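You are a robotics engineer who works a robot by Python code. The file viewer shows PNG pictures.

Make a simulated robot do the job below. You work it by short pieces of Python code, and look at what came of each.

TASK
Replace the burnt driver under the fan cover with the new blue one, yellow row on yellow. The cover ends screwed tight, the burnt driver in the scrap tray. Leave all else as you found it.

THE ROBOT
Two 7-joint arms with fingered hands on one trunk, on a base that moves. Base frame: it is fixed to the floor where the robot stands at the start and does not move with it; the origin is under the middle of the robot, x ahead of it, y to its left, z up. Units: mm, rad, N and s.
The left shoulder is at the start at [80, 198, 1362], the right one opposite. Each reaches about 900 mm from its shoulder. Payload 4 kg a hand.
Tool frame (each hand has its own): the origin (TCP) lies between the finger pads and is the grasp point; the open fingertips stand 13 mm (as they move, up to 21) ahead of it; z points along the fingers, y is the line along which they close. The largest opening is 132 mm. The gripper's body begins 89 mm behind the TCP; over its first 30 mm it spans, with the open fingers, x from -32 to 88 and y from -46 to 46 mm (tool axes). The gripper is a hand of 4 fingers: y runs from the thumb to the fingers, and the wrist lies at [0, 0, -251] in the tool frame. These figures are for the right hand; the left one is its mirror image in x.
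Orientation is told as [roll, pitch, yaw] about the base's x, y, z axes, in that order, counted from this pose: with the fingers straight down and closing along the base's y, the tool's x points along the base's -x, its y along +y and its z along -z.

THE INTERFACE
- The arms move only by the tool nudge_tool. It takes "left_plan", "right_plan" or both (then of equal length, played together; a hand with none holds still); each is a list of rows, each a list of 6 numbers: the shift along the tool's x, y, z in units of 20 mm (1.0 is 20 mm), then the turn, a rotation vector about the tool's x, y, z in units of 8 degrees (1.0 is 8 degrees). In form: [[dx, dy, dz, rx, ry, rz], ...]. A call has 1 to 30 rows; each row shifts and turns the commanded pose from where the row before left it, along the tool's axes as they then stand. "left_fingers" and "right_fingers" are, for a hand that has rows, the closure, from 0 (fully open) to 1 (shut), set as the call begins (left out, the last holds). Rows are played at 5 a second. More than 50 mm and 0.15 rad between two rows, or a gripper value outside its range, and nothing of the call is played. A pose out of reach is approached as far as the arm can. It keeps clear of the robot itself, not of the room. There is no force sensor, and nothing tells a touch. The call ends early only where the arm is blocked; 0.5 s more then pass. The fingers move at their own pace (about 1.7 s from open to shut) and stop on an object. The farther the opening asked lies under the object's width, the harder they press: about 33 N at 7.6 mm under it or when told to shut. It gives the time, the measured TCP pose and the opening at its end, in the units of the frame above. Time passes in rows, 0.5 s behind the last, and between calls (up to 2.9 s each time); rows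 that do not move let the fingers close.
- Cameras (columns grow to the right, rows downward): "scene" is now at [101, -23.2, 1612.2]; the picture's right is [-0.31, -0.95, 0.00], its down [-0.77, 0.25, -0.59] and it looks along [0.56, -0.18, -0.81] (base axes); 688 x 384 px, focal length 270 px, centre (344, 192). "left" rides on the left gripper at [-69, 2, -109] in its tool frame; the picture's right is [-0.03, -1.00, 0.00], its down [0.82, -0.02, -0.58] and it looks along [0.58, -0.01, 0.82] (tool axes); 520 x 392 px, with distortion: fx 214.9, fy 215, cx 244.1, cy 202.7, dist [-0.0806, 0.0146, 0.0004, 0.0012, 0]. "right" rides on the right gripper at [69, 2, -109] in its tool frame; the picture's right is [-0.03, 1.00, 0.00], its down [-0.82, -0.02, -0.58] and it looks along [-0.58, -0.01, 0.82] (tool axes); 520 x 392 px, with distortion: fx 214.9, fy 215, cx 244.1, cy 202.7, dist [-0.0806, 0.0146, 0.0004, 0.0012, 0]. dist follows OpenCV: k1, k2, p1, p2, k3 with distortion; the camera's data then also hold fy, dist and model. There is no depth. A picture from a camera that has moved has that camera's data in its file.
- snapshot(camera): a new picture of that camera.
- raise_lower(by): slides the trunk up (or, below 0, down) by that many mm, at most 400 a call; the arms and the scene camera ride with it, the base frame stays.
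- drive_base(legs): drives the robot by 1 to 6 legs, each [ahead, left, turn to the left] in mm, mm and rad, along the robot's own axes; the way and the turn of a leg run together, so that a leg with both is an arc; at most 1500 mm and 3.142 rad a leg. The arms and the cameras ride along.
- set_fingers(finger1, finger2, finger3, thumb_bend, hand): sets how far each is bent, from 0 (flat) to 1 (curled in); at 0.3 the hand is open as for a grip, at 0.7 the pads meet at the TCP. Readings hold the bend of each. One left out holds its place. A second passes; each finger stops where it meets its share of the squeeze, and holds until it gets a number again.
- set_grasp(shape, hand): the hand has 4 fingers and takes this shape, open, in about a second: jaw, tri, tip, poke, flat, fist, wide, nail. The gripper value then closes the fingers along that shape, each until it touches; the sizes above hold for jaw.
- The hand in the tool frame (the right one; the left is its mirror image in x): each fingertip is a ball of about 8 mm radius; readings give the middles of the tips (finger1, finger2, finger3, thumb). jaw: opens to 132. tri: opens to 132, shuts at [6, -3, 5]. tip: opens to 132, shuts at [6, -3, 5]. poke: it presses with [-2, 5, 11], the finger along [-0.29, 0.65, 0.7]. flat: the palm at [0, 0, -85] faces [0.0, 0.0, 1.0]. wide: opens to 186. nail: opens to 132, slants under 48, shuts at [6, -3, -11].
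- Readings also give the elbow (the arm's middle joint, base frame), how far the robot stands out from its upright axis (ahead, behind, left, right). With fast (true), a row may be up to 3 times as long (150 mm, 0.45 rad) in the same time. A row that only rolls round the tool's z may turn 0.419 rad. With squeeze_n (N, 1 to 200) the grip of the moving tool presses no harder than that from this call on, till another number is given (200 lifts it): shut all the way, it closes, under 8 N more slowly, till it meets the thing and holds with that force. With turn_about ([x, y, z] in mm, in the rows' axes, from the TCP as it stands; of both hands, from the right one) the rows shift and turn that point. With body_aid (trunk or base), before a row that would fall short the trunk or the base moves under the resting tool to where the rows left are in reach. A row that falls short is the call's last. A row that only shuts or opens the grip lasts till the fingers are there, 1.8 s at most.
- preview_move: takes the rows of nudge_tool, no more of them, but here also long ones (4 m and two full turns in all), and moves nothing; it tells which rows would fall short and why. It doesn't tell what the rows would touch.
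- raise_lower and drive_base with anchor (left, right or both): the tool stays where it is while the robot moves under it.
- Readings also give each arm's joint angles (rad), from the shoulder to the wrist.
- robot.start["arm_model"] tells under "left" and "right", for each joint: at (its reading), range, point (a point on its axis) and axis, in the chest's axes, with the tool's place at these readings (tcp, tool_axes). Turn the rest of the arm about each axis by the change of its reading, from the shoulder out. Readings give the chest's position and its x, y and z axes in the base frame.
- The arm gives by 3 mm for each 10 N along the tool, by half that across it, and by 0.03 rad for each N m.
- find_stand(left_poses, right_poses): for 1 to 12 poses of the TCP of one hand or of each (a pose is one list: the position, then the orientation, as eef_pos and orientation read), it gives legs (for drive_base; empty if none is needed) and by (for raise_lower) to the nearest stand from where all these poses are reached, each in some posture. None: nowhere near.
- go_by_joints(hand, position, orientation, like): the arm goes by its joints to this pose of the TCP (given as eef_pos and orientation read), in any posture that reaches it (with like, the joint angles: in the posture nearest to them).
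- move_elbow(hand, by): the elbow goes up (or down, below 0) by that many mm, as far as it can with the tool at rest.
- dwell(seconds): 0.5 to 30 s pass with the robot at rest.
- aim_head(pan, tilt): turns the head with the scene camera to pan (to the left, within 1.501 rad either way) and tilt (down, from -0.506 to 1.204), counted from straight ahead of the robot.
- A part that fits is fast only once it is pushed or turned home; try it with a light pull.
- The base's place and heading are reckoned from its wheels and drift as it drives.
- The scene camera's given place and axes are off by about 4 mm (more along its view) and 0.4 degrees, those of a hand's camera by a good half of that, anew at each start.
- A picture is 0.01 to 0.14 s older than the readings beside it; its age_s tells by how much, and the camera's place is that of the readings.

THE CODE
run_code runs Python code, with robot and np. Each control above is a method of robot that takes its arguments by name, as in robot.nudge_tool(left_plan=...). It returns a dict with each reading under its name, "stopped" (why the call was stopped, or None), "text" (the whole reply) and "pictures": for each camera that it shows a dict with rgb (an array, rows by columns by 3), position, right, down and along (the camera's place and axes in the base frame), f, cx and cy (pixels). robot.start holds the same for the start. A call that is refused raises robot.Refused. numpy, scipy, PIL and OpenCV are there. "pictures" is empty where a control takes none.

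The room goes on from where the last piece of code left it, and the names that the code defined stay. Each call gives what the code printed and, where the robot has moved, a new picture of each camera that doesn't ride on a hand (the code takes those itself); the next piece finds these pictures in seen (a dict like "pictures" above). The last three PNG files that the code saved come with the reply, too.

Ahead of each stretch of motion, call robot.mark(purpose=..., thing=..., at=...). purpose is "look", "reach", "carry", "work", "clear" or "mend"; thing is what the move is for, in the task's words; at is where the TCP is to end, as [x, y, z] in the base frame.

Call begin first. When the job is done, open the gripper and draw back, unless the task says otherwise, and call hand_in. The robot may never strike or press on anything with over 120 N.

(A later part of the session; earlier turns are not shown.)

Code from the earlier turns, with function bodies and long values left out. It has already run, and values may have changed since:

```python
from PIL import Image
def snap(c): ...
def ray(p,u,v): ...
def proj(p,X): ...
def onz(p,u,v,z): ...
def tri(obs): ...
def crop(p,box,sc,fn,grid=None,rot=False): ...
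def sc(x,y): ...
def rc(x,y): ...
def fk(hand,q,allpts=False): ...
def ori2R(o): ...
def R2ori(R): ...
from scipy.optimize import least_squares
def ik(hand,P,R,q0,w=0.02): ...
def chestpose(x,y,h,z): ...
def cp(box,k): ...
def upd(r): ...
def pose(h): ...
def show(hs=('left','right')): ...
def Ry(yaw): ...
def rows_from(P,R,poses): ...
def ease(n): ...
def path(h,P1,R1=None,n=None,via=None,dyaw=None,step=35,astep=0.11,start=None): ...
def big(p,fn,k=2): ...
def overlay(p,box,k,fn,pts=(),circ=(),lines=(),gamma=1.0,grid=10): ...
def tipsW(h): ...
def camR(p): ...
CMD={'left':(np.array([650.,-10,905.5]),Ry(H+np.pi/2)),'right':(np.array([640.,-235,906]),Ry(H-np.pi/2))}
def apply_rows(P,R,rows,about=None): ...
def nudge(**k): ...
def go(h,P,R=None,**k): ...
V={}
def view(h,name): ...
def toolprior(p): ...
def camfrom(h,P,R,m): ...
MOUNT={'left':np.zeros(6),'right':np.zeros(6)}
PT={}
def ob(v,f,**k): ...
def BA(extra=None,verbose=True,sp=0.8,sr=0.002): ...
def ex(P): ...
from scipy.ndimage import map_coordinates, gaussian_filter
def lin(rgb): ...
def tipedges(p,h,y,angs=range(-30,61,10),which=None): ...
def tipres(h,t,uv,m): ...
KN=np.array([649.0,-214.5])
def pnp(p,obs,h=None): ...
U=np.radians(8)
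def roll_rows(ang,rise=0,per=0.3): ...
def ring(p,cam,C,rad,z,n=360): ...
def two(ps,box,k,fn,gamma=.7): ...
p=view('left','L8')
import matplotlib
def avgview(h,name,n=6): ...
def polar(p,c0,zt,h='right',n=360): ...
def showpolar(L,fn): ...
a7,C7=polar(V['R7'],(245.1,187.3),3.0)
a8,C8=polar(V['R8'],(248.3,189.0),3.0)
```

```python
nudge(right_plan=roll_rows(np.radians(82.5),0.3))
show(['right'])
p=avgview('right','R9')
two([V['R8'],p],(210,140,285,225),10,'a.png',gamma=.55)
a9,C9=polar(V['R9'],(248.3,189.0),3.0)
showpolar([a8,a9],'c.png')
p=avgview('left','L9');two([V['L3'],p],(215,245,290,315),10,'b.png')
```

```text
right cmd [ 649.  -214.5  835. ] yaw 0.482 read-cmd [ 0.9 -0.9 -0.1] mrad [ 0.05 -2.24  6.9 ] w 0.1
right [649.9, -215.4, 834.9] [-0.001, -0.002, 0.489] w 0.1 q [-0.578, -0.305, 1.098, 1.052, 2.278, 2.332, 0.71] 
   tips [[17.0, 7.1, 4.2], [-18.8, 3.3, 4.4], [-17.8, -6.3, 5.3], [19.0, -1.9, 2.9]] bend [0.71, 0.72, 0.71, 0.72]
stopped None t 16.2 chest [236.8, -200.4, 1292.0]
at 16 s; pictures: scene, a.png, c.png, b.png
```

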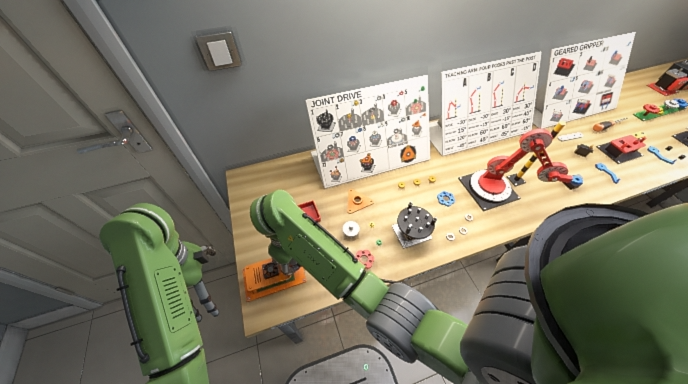

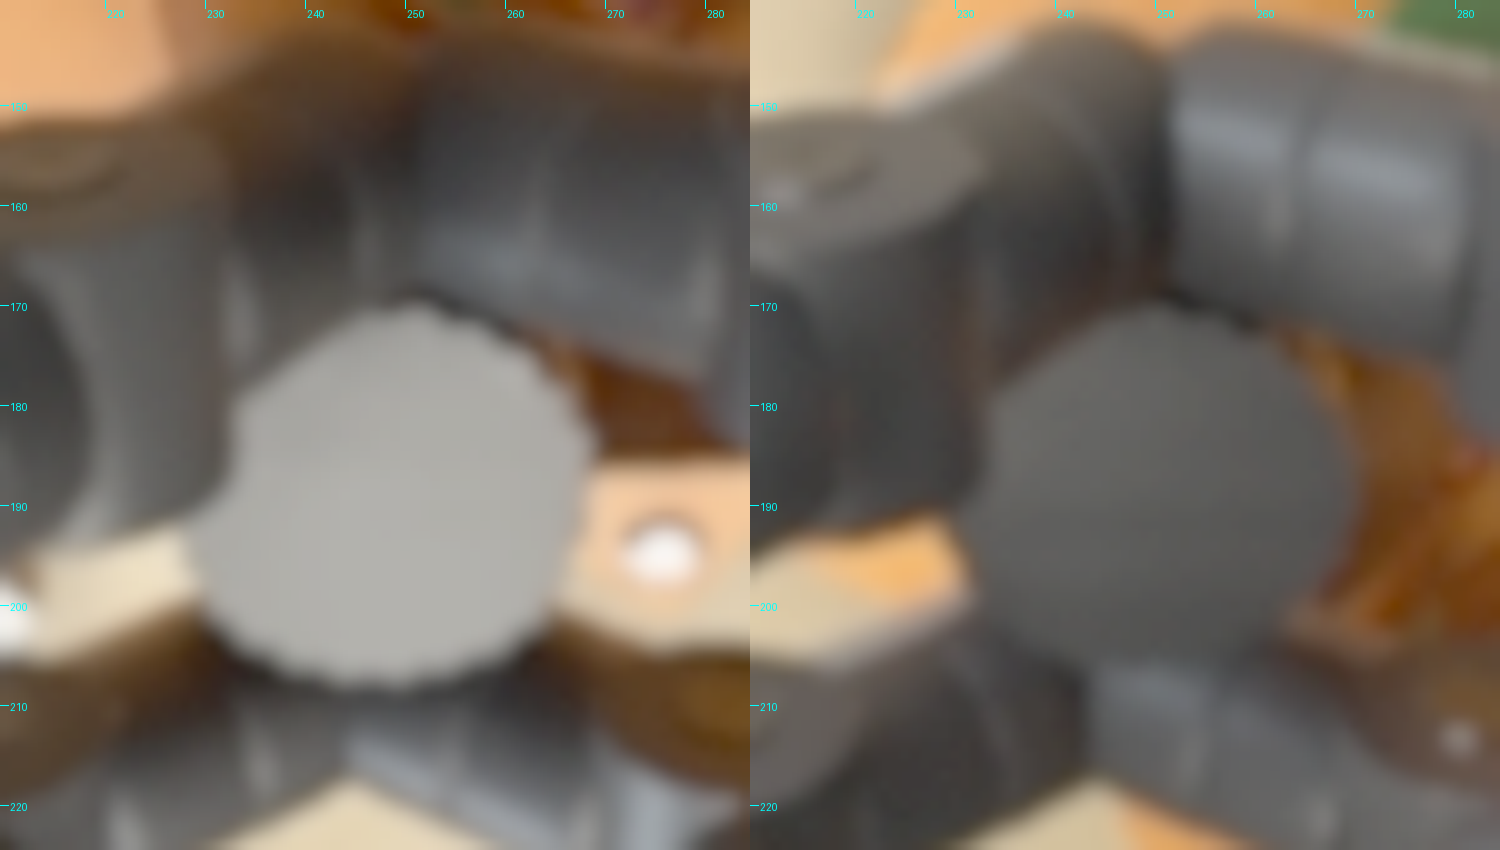

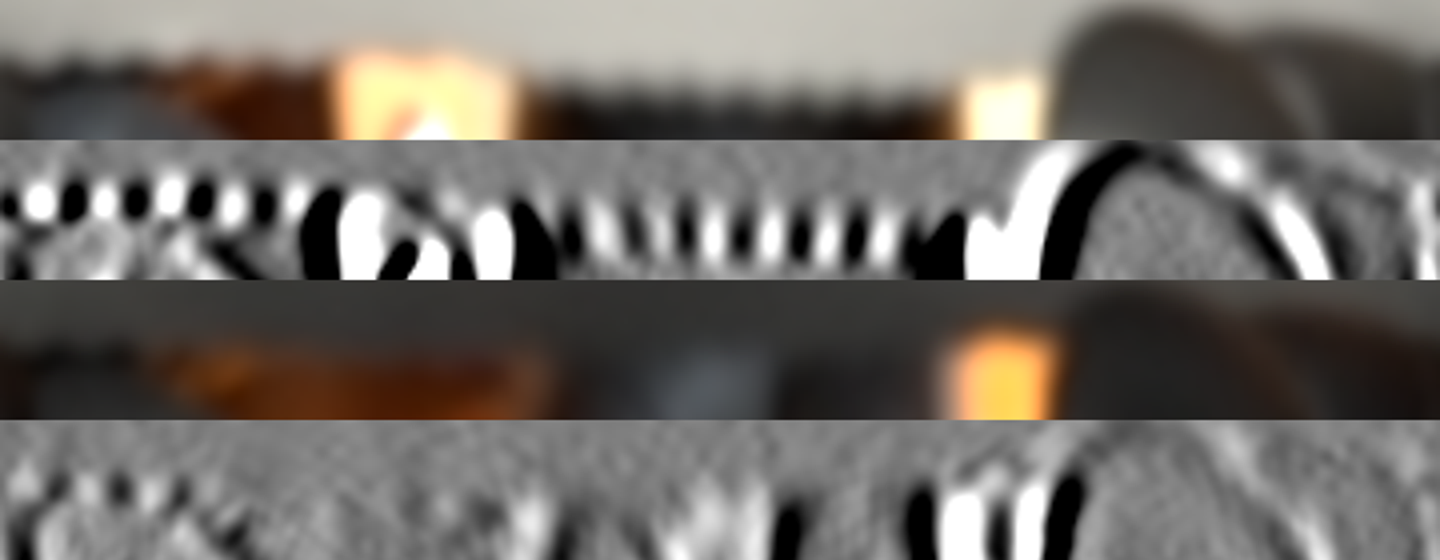

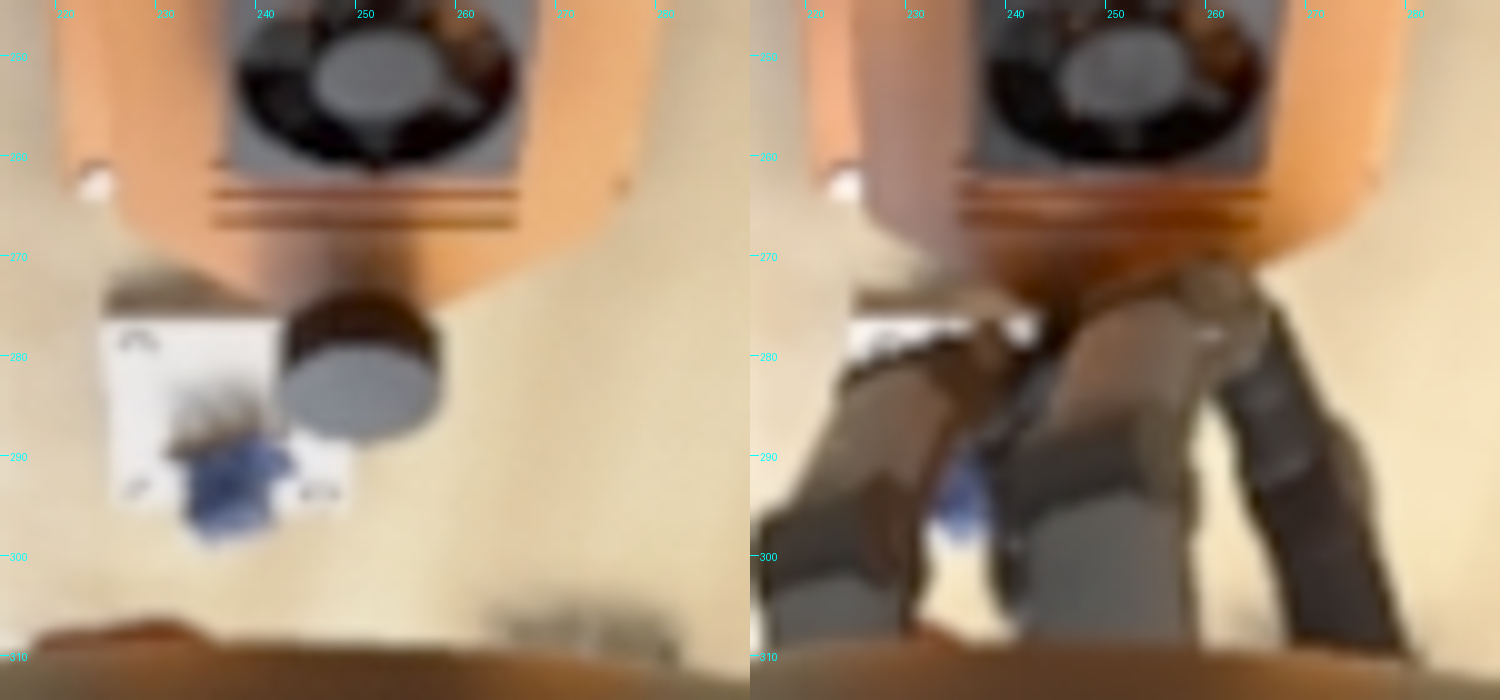

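```python
robot.mark(purpose='mend',thing='thumbscrew of the fan cover',at=[633,-207,834])
upd(robot.set_fingers(finger1=0.9,thumb_bend=0.9,finger2=0.58,finger3=0.58,hand='right'))
show(['right'])
p=view('right','R10');big(p,'a.png')
p=view('left','L10');overlay(p,(190,220,320,330),8,'b.png',gamma=.7)
```

```text
right [650.7, -216.8, 835.0] [0.002, -0.005, 0.482] w 0.1 q [-0.574, -0.305, 1.096, 1.056, 2.279, 2.334, 0.714] 
   tips [[17.6, 14.7, 4.7], [-17.9, 30.6, 4.7], [-17.5, -29.0, 4.9], [18.0, 8.6, -6.1]] bend [0.66, 0.56, 0.57, 0.78]
stopped None t 17.5 chest [236.3, -200.6, 1291.7]
at 17 s; pictures: scene, a.png, b.png
```

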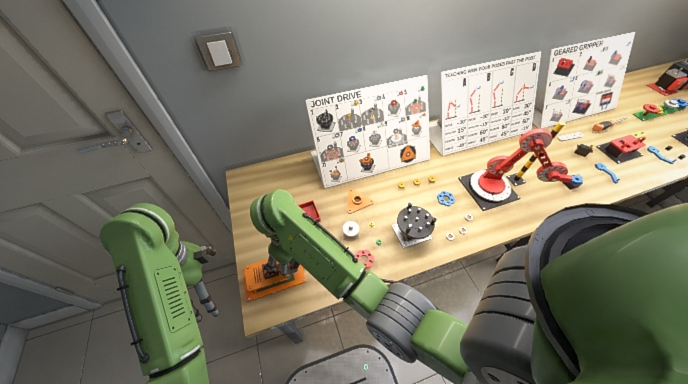

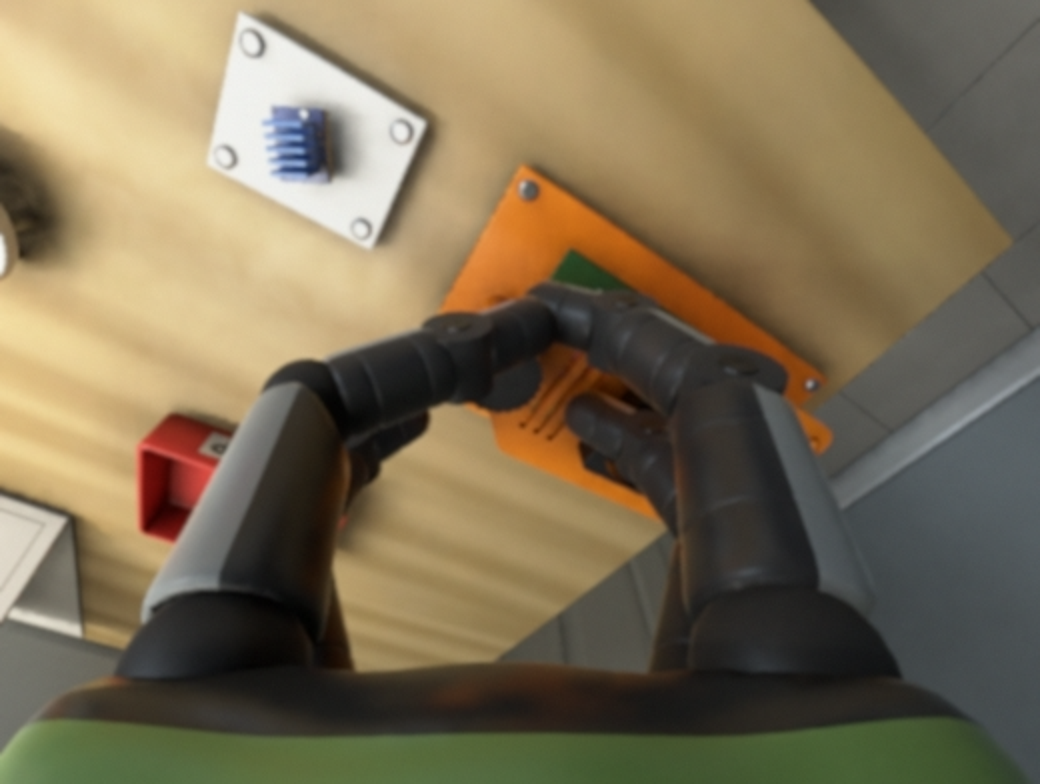

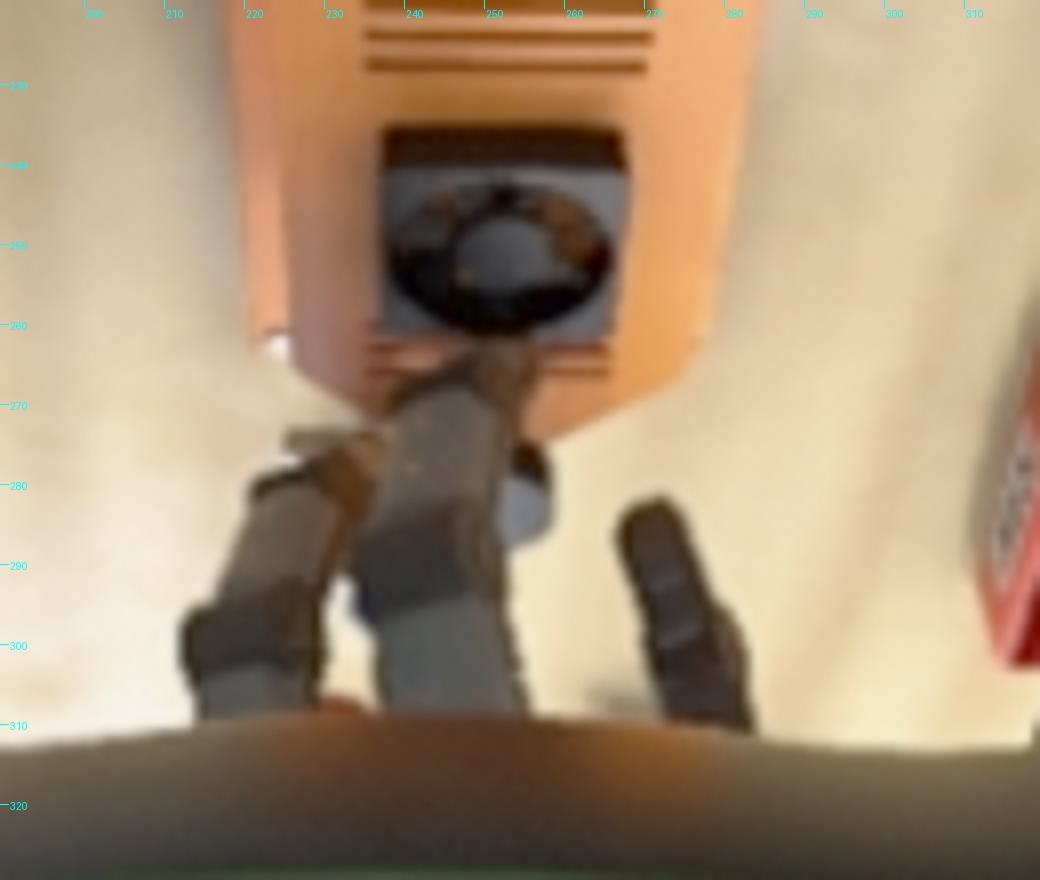

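```python
upd(robot.set_fingers(finger1=0.08,thumb_bend=0.08,hand='right'))
show(['right'])
p=view('right','R11');big(p,'a.png')
```

```text
right [648.7, -215.1, 834.9] [0.004, 0.0, 0.484] w 136.3 q [-0.576, -0.302, 1.094, 1.052, 2.283, 2.334, 0.714] 
   tips [[18.2, 65.4, 4.0], [-17.7, 26.7, 3.3], [-17.5, -29.0, 4.9], [17.8, -86.7, -1.1]] bend [0.35, 0.59, 0.57, 0.32]
stopped None t 18.8 chest [235.7, -198.6, 1291.1]
at 19 s; pictures: scene, a.png
```

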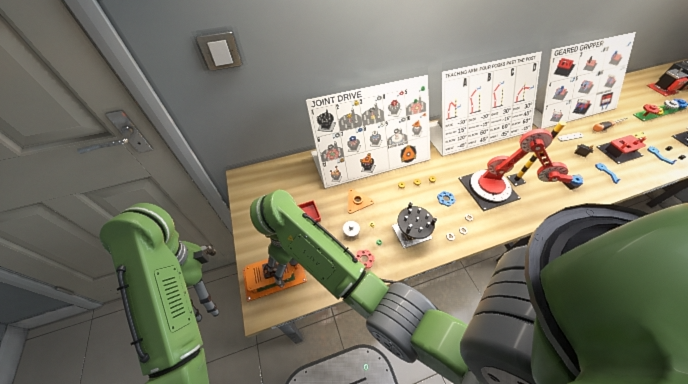

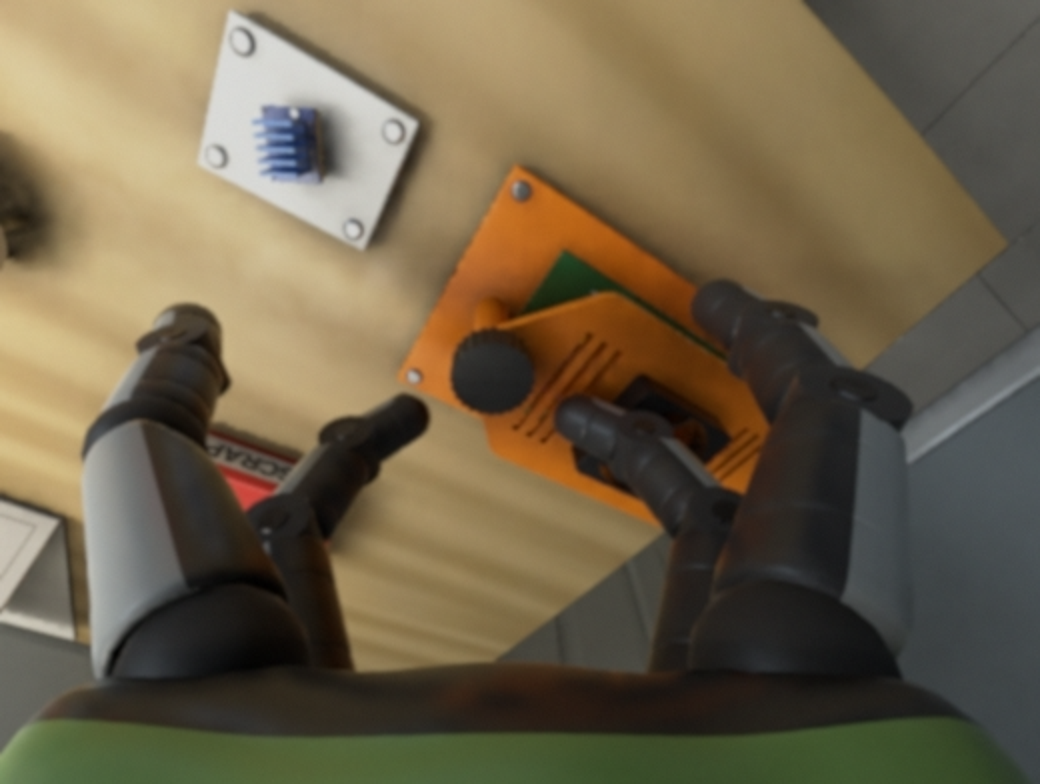

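```python
r=robot.snapshot(camera='right'); print(r['text']); big(r['pictures']['right'],'a.png')
print(robot.preview_move(right_plan=[[0]*6])['text'])
```

```text
taken
every row is in reach
right fingertips at the last pose, as now bent (base frame): [[602.0, -165.0, 830.0], [652.0, -182.0, 832.0], [678.0, -232.0, 830.0], [672.0, -299.0, 836.0]]
at 19 s; pictures: scene, a.png
```

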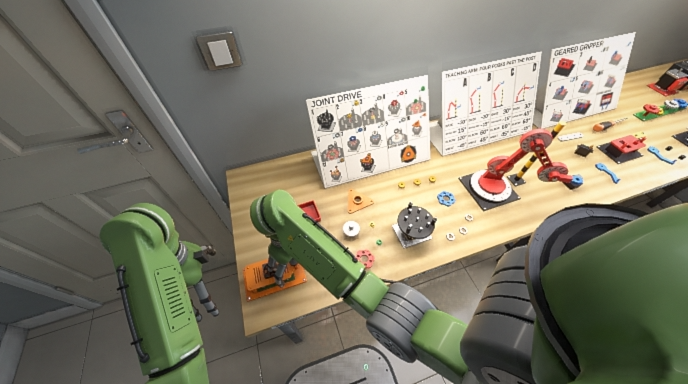

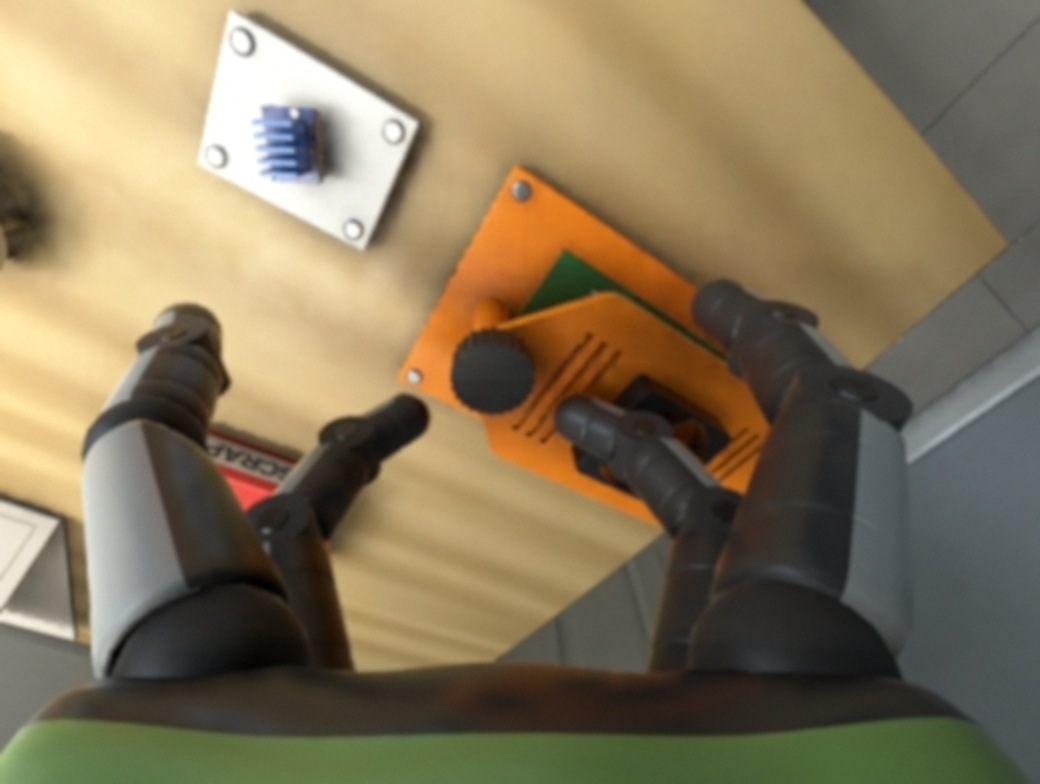

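```python
PIN=np.array([-18.,0,0])
def tcp_for(pt,R,off): return np.array(pt,float)-R@off
R1_=Ry(0.1)
nudge(right_plan=go('right',tcp_for([*KN,834.5],R1_,PIN),R1_,n=5))
show(['right'])
p=view('right','R12');big(p,'a.png')
```

```text
right cmd [ 631.09 -216.3   834.5 ] yaw 0.100 read-cmd [ 0.41  0.1  -0.7 ] mrad [5.77 2.6  3.99] w 176.6
right [631.5, -216.2, 833.8] [0.006, 0.002, 0.104] w 176.6 q [-0.593, -0.346, 1.051, 1.169, 2.246, 2.388, 1.077] 
   tips [[18.2, 95.6, -5.8], [-17.9, 30.1, 2.6], [-17.5, -29.0, 4.9], [17.8, -95.3, -7.3]] bend [0.07, 0.57, 0.57, 0.31]
stopped None t 20.3 chest [235.6, -198.7, 1291.2]
at 20 s; pictures: scene, a.png
```

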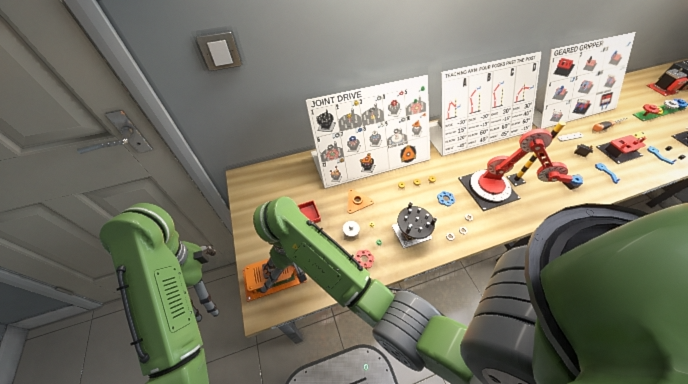

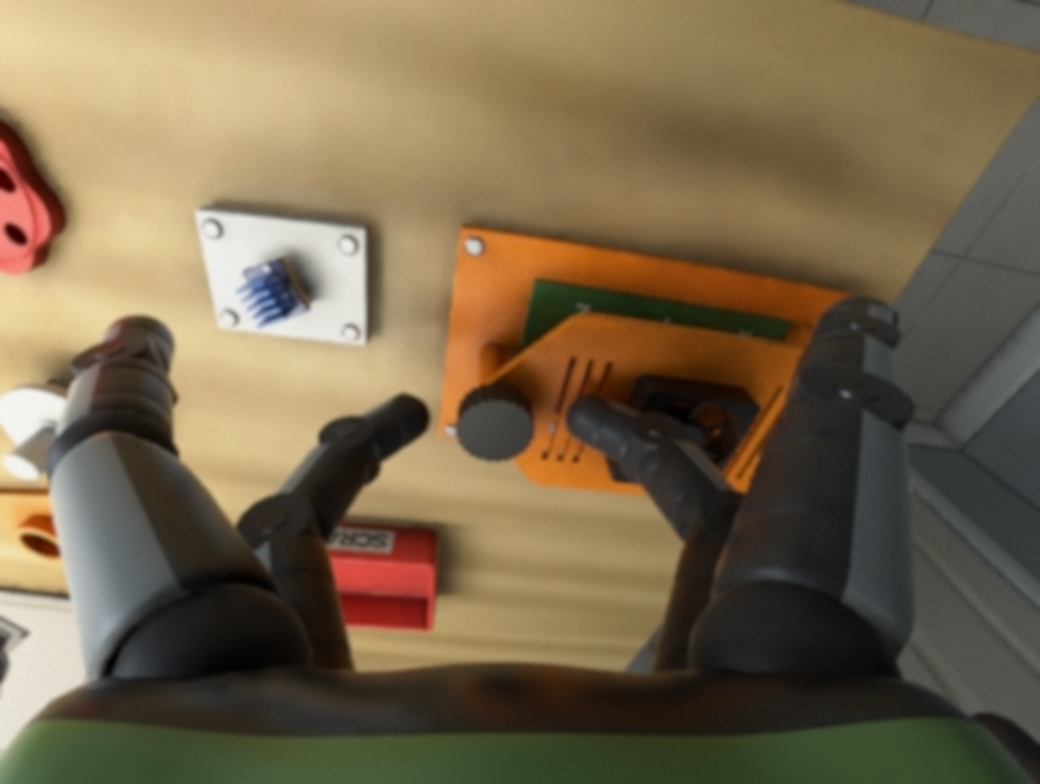

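```python
def turn(ang,rise=0,per=0.14):
    n=int(np.ceil(abs(ang)/per)); w=np.ones(n)
    if n>3: n+=1; w=np.ones(n); w[0]=w[-1]=.5
    w/=w.sum()
    return [[0,0,float(-rise*x/20),0,0,float(-ang*x/U)] for x in w]
rows=turn(-1.95,1.0,per=0.3)
try:
    print(robot.preview_move(right_plan=rows,turn_about=PIN.tolist())['text'])
except Exception as e: print('ERR',e)
```

```text
every row is in reach
right fingertips at the last pose, as now bent (base frame): [[751.0, -206.0, 841.0], [677.0, -223.0, 832.0], [621.0, -206.0, 830.0], [566.0, -153.0, 843.0]]
at 20 s; pictures: scene
```

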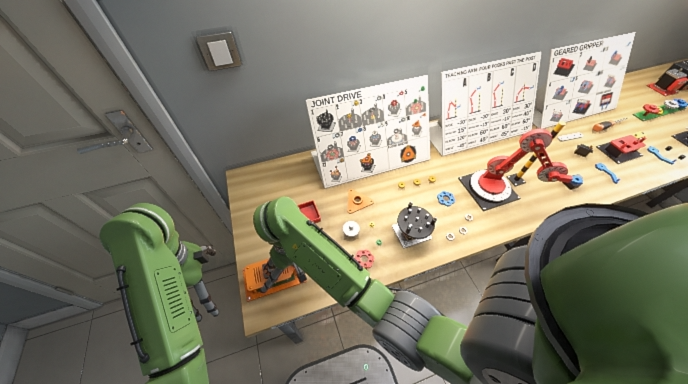

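```python
try:
    nudge(right_plan=rows,turn_about=PIN.tolist())
except robot.Refused as e:
    print('refused',e)
    nudge(right_plan=turn(-1.95,1.0),turn_about=PIN.tolist())
show(['right'])
p=avgview('right','R13',4);big(p,'a.png')
overlay(p,(190,165,310,255),10,'b.png',gamma=.6)
```

```text
refused row 2 steps farther than a row can; nothing moved
right cmd [ 653.96 -197.2   835.5 ] yaw -1.850 read-cmd [-1.06 -0.8   0.2 ] mrad [-1.64  1.51 -3.  ] w 177.4
right [652.9, -198.0, 835.7] [-0.001, -0.002, -1.853] w 177.4 q [-0.609, -0.051, 0.641, 1.363, 2.117, 2.552, 2.922] 
   tips [[17.8, 96.1, -7.7], [-17.9, 30.1, 5.4], [-17.5, -29.0, 4.9], [17.8, -95.3, -7.3]] bend [0.08, 0.57, 0.57, 0.31]
stopped None t 23.9 chest [236.1, -198.9, 1295.2]
at 24 s; pictures: scene, a.png, b.png
```

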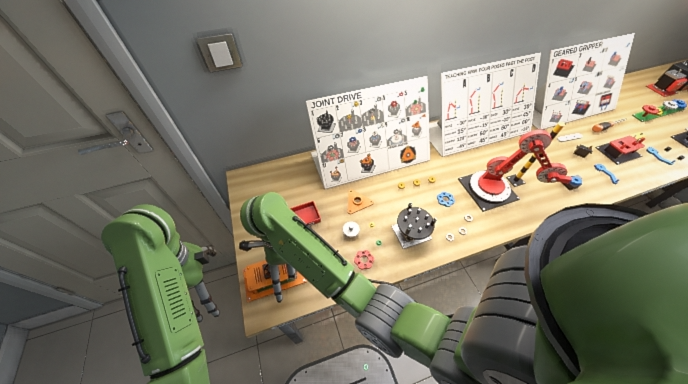

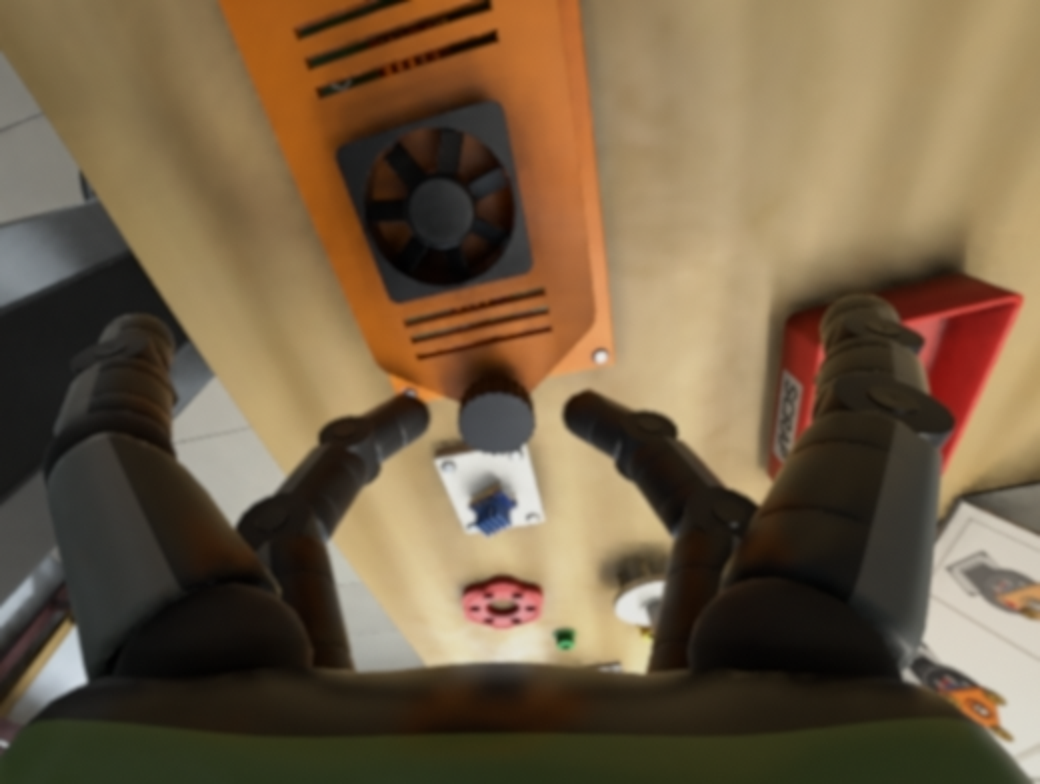

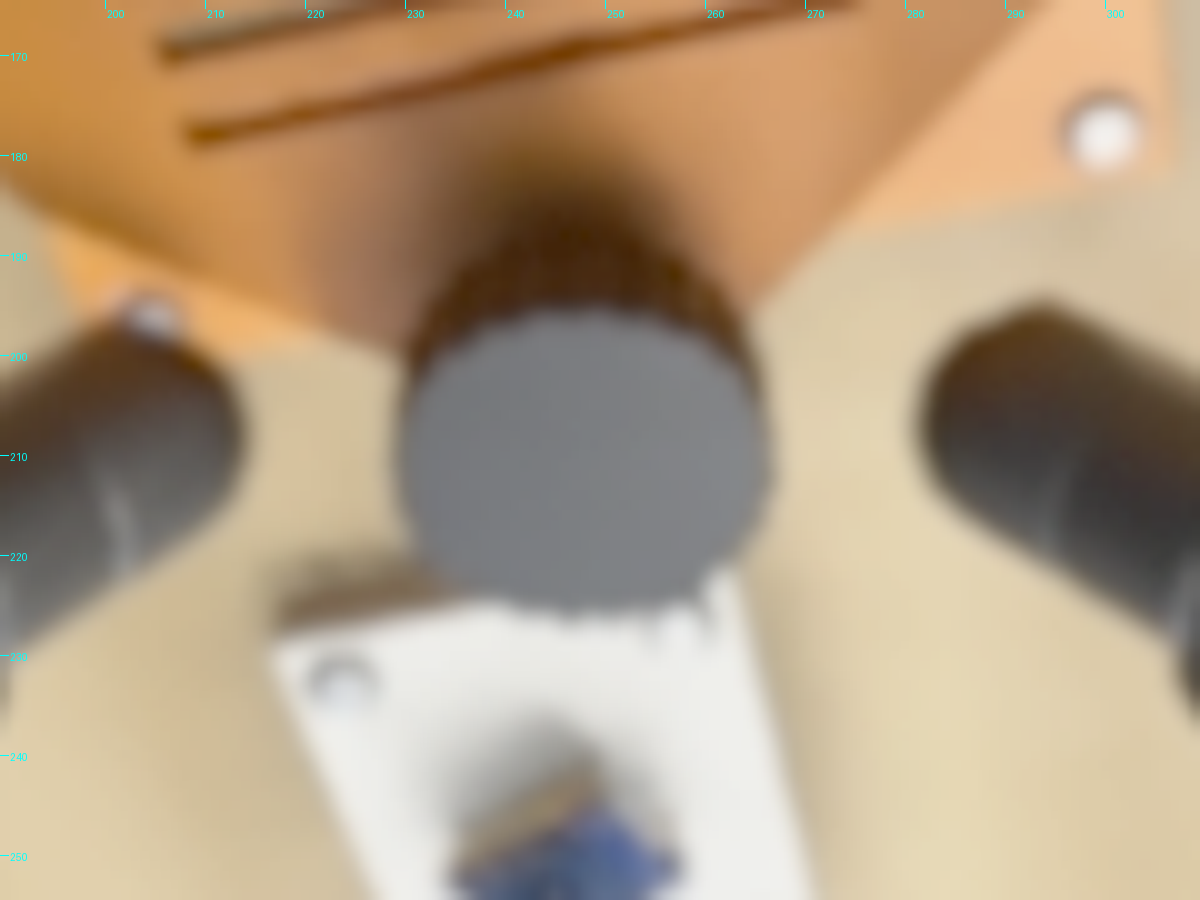

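```python
nudge(right_plan=[[0,0,1.5/20,0,0,0]])
upd(robot.set_fingers(finger2=0.76,finger3=0.76,hand='right'))
show(['right'])
p=avgview('right','R14',4)
overlay(p,(190,165,310,255),10,'b.png',gamma=.6)
```

```text
right cmd [ 653.96 -197.2   834.  ] yaw -1.850 read-cmd [0.14 1.5  0.3 ] mrad [-1.65  1.51 -2.  ] w 177.4
right [653.9, -199.6, 833.3] [-0.006, -0.003, -1.846] w 177.3 q [-0.609, -0.049, 0.632, 1.361, 2.122, 2.543, 2.922] 
   tips [[17.8, 96.1, -7.7], [-18.0, 18.0, 3.6], [-18.1, -18.7, 5.3], [18.2, -95.8, -6.7]] bend [0.08, 0.65, 0.64, 0.27]
stopped None t 25.5 chest [236.1, -200.9, 1296.4]
at 25 s; pictures: scene, b.png
```

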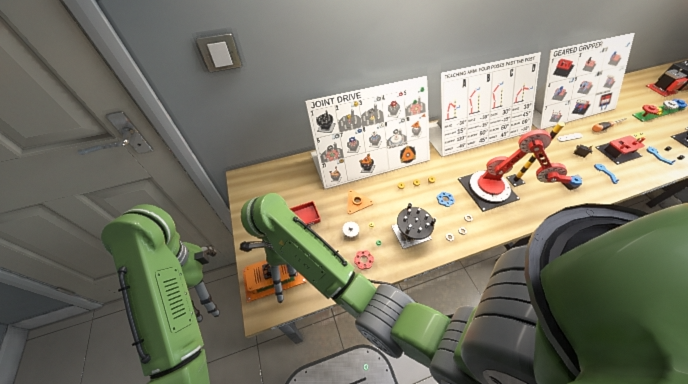

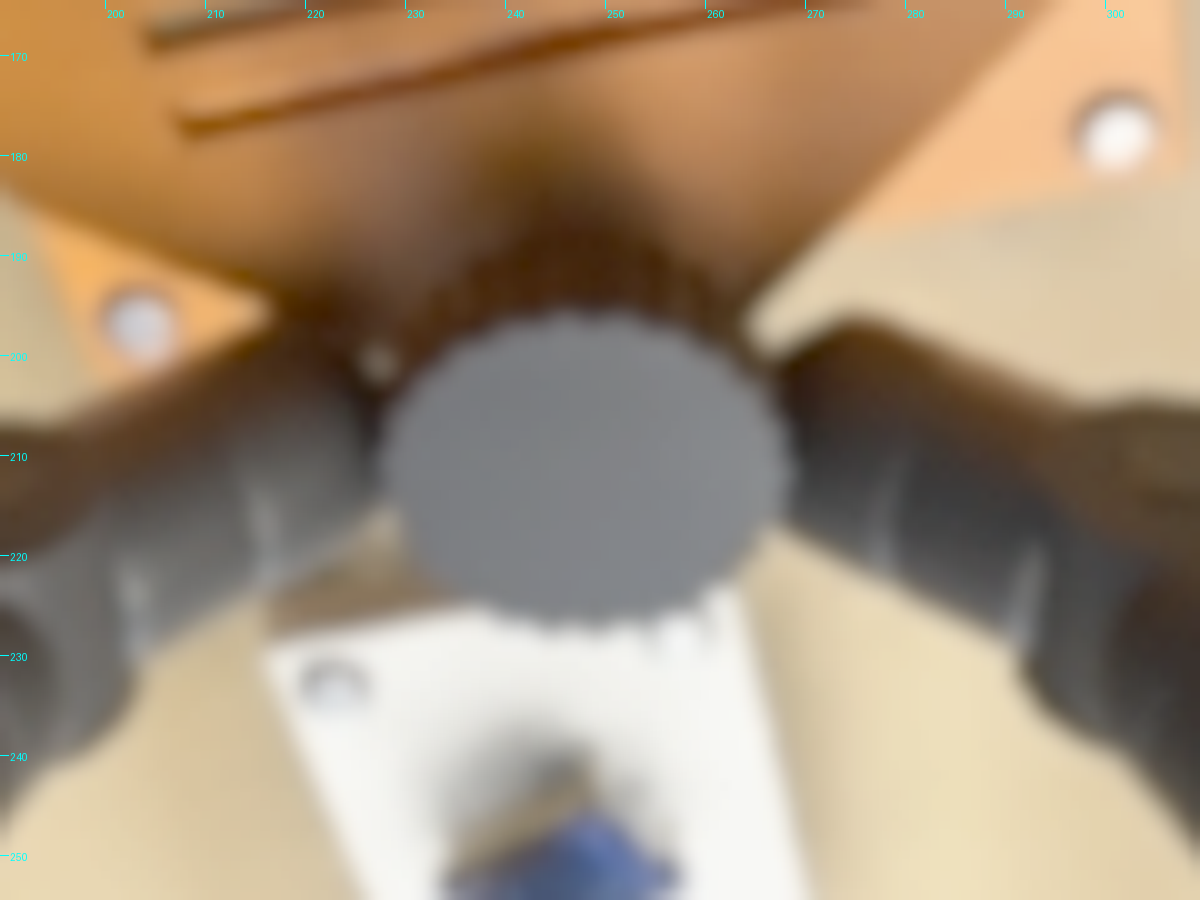

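```python
def knurl(p,h='right',zt=1.5,c0=(248,211.5)):
    # fit the knob top's centre from its outline, then the knurl phase
    a,C=polar(p,c0,zt,h); return a,C
robot.mark(purpose='work',thing='thumbscrew of the fan cover',at=[*KN,835])
nudge(right_plan=turn(np.radians(82.5),0.25),turn_about=PIN.tolist())
show(['right'])
p=avgview('right','R15',4)
two([V['R14'],p],(210,175,285,245),10,'a.png',gamma=.55)
showpolar([knurl(V['R14'])[0],knurl(p)[0]],'b.png')
```

```text
right cmd [ 632.49 -207.32  834.25] yaw -0.410 read-cmd [ 8.61 -6.08 -0.85] mrad [-7.17 -8.87 -6.91] w 179.5
right [641.1, -213.4, 833.4] [-0.003, -0.011, -0.417] w 179.5 q [-0.607, -0.239, 0.883, 1.267, 2.178, 2.45, 1.555] 
   tips [[17.8, 96.1, -7.7], [-17.7, 13.7, 2.9], [-18.1, -11.4, 1.7], [18.4, -98.1, -8.6]] bend [0.08, 0.67, 0.69, 0.3]
stopped None t 28.3 chest [241.5, -200.5, 1295.4]
at 28 s; pictures: scene, a.png, b.png
```

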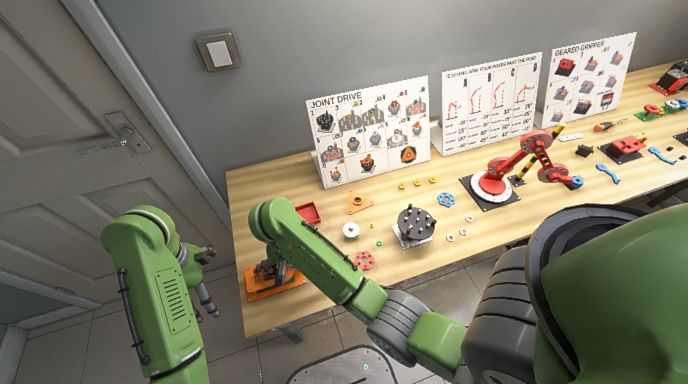

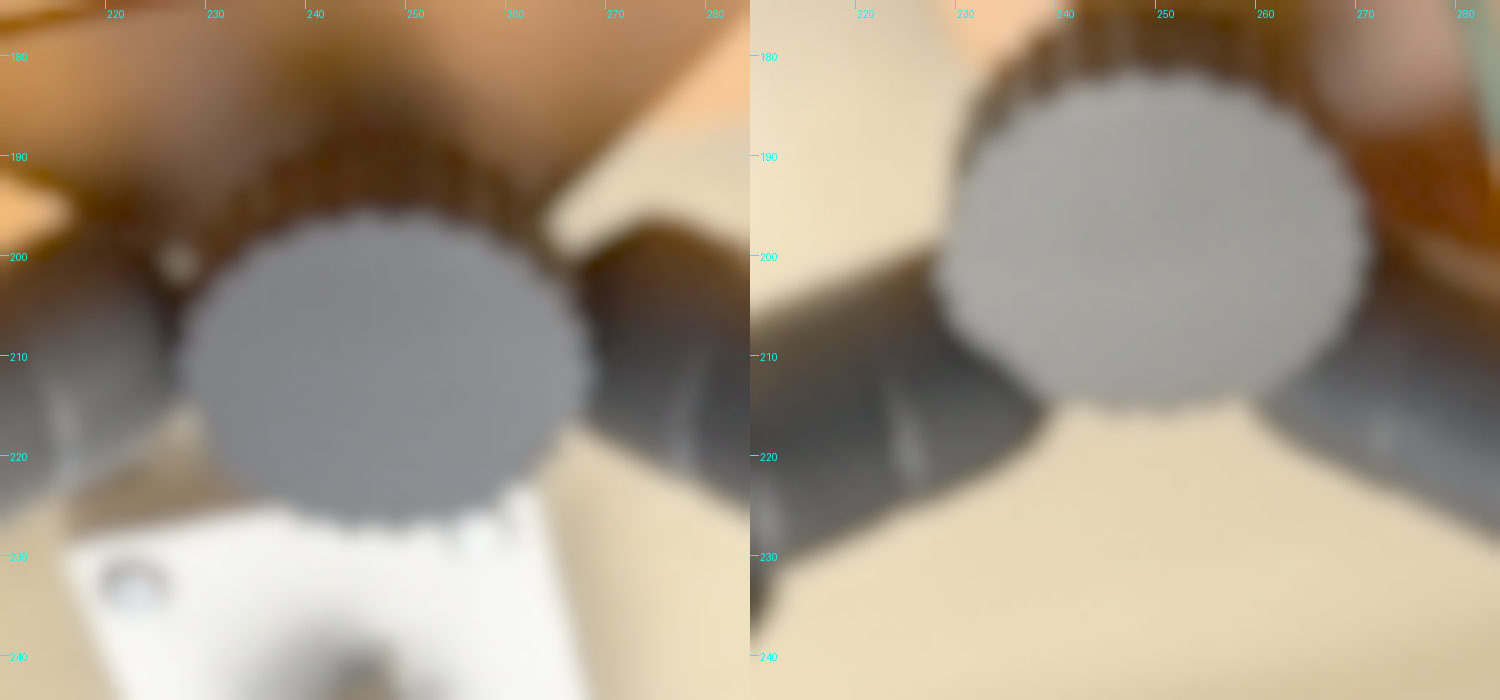

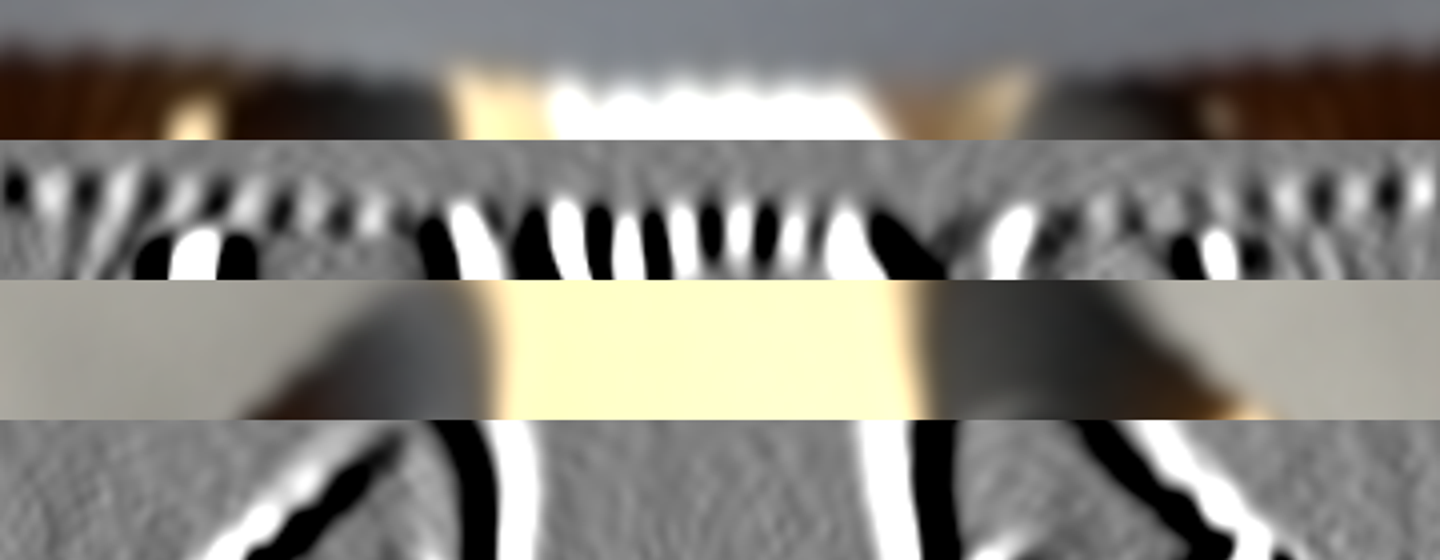

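```python
def fitdisc(p,c0,zt,h='right',rad=12.3,skip=(),verbose=False):
    cam=camfrom(h,np.zeros(3),np.eye(3),MOUNT[h]); C=onz(cam,*c0,zt); g=lin(p.get('avg',p['rgb']).astype(float))
    for it in range(3):
        pts=[]
        for a in range(0,360,5):
            if any(lo<=a<=hi for lo,hi in skip): continue
            rr=np.arange(rad-2.5,rad+2.5,.1); t=np.radians(a)
            uv=proj(cam,np.c_[C[0]+rr*np.cos(t),C[1]+rr*np.sin(t),np.full(len(rr),zt)])
            prf=np.stack([map_coordinates(g[...,c],[uv[:,1],uv[:,0]],order=1) for c in range(3)],-1)
            gr=np.linalg.norm(np.gradient(gaussian_filter(prf,(4,0)),axis=0),axis=1); i=np.argmax(gr)
            if 3<i<len(rr)-4: pts.append([C[0]+rr[i]*np.cos(t),C[1]+rr[i]*np.sin(t)])
        pts=np.array(pts)
        r=least_squares(lambda x:np.linalg.norm(pts-x[:2],axis=1)-x[2],[C[0],C[1],rad],loss='cauchy',f_scale=.3)
        C=np.array([r.x[0],r.x[1],zt])
    return proj(cam,C)[0],r.x[2],C
KO={}
for v,c0,zt in(('R3',(255.3,118.3),73),('R4',(248.1,170.5),27),('R5',(246.6,187.6),2),('R11',(246,187),2),('R12',(247,213),2),('R13',(247.9,210.4),3),('R14',(248,211.5),1.5),('R15',(249.5,199),1.5)):
    uv,rad,C=fitdisc(V[v],c0,zt,skip=[(25,75),(285,335)]); KO[v]=uv; print(v,uv,round(rad,2),C,'world via cmd',V[v]['cmd'][0]+V[v]['cmd'][1]@C,'via read',np.add(toolprior(dict(V[v],loaded=True))[0],V[v]['cmd'][1]@C))
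def f(x):
    m=MOUNT['right'].copy(); m[:2]=x[3:5]
    return np.r_[np.concatenate([proj(camfrom('right',*V[v]['cmd'],m),x[:3])[0]-KO[v] for v in('R3','R4','R5','R11','R12','R13')])/.6,(x[3:5]-MOUNT['right'][:2])/1.]
r=least_squares(f,np.r_[PT['knob'],MOUNT['right'][:2]]);print(r.x,r.fun*.6)
```

```text
R3 [255.64 119.07] 12.32 [22.01  8.22 73.  ] world via cmd [ 650.1  -213.79  833.  ] via read [ 649.64 -214.98  833.9 ]
R4 [248.07 171.94] 12.36 [-1.97  1.04 27.  ] world via cmd [ 649.22 -215.22  833.  ] via read [ 648.65 -215.13  833.6 ]
R5 [246.64 189.22] 12.44 [-0.45 -0.13  2.  ] world via cmd [ 648.71 -214.87  832.5 ] via read [ 648.9  -216.55  834.76]
R11 [245.73 190.22] 12.45 [-1.13 -0.68  2.  ] world via cmd [ 650.32 -214.58  833.  ] via read [ 650.3  -216.11  832.76]
R12 [247.18 216.06] 12.59 [-20.68  -0.21   2.  ] world via cmd [ 651.69 -214.44  832.5 ] via read [ 651.57 -214.9   832.28]
R13 [247.91 212.6 ] 12.44 [-18.66   0.31   3.  ] world via cmd [ 649.11 -215.22  832.5 ] via read [ 648.41 -216.48  833.01]
R14 [247.88 213.37] 12.59 [-18.11   0.28   1.5 ] world via cmd [ 649.24 -214.68  832.5 ] via read [ 648.71 -217.85  832.02]
R15 [249.63 200.53] 12.37 [-8.24  1.52  1.5 ] world via cmd [ 640.65 -209.22  832.75] via read [ 650.49 -216.56  832.82]
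[ 649.78 -214.29  835.24   -3.61   -1.3 ] [-0.69  0.48 -0.29 -0.84  0.69  0.04  0.2   0.5  -0.1  -0.49  0.03  0.44 -0.43  0.22]
at 28 s; pictures: none, as the robot has not moved
```

```python
robot.mark(purpose='mend',thing='thumbscrew of the fan cover',at=[633,-207,837])
upd(robot.set_fingers(finger2=0.605,finger3=0.605,hand='right'))
KN=np.array([649.8,-214.4])
Rn=CMD['right'][1]
nudge(right_plan=go('right',tcp_for([*KN,837.0],Rn,PIN),Rn,n=1))
show(['right'])
p=avgview('right','R16',4)
uv,rad,C=fitdisc(p,(248,211),2,skip=[(25,75),(285,335)]);print(uv,rad,C)
big(p,'a.png');overlay(p,(190,165,310,255),10,'b.png',gamma=.6)
```

```text
right cmd [ 633.29 -207.22  837.  ] yaw -0.410 read-cmd [ 1.01 -0.18  1.2 ] mrad [-0.92  0.4  -2.9 ] w 178.3
right [634.3, -207.4, 838.2] [-0.001, 0.0, -0.413] w 178.3 q [-0.614, -0.244, 0.892, 1.267, 2.18, 2.47, 1.55] 
   tips [[17.8, 96.1, -7.7], [-18.2, 28.4, 2.9], [-18.4, -24.3, 5.4], [18.1, -97.4, -7.7]] bend [0.08, 0.58, 0.6, 0.3]
stopped None t 30.2 chest [235.8, -199.6, 1295.8]
[246.68 210.78] 12.243664716699536 [-16.41  -0.44   2.  ]
at 30 s; pictures: scene, a.png, b.png
```

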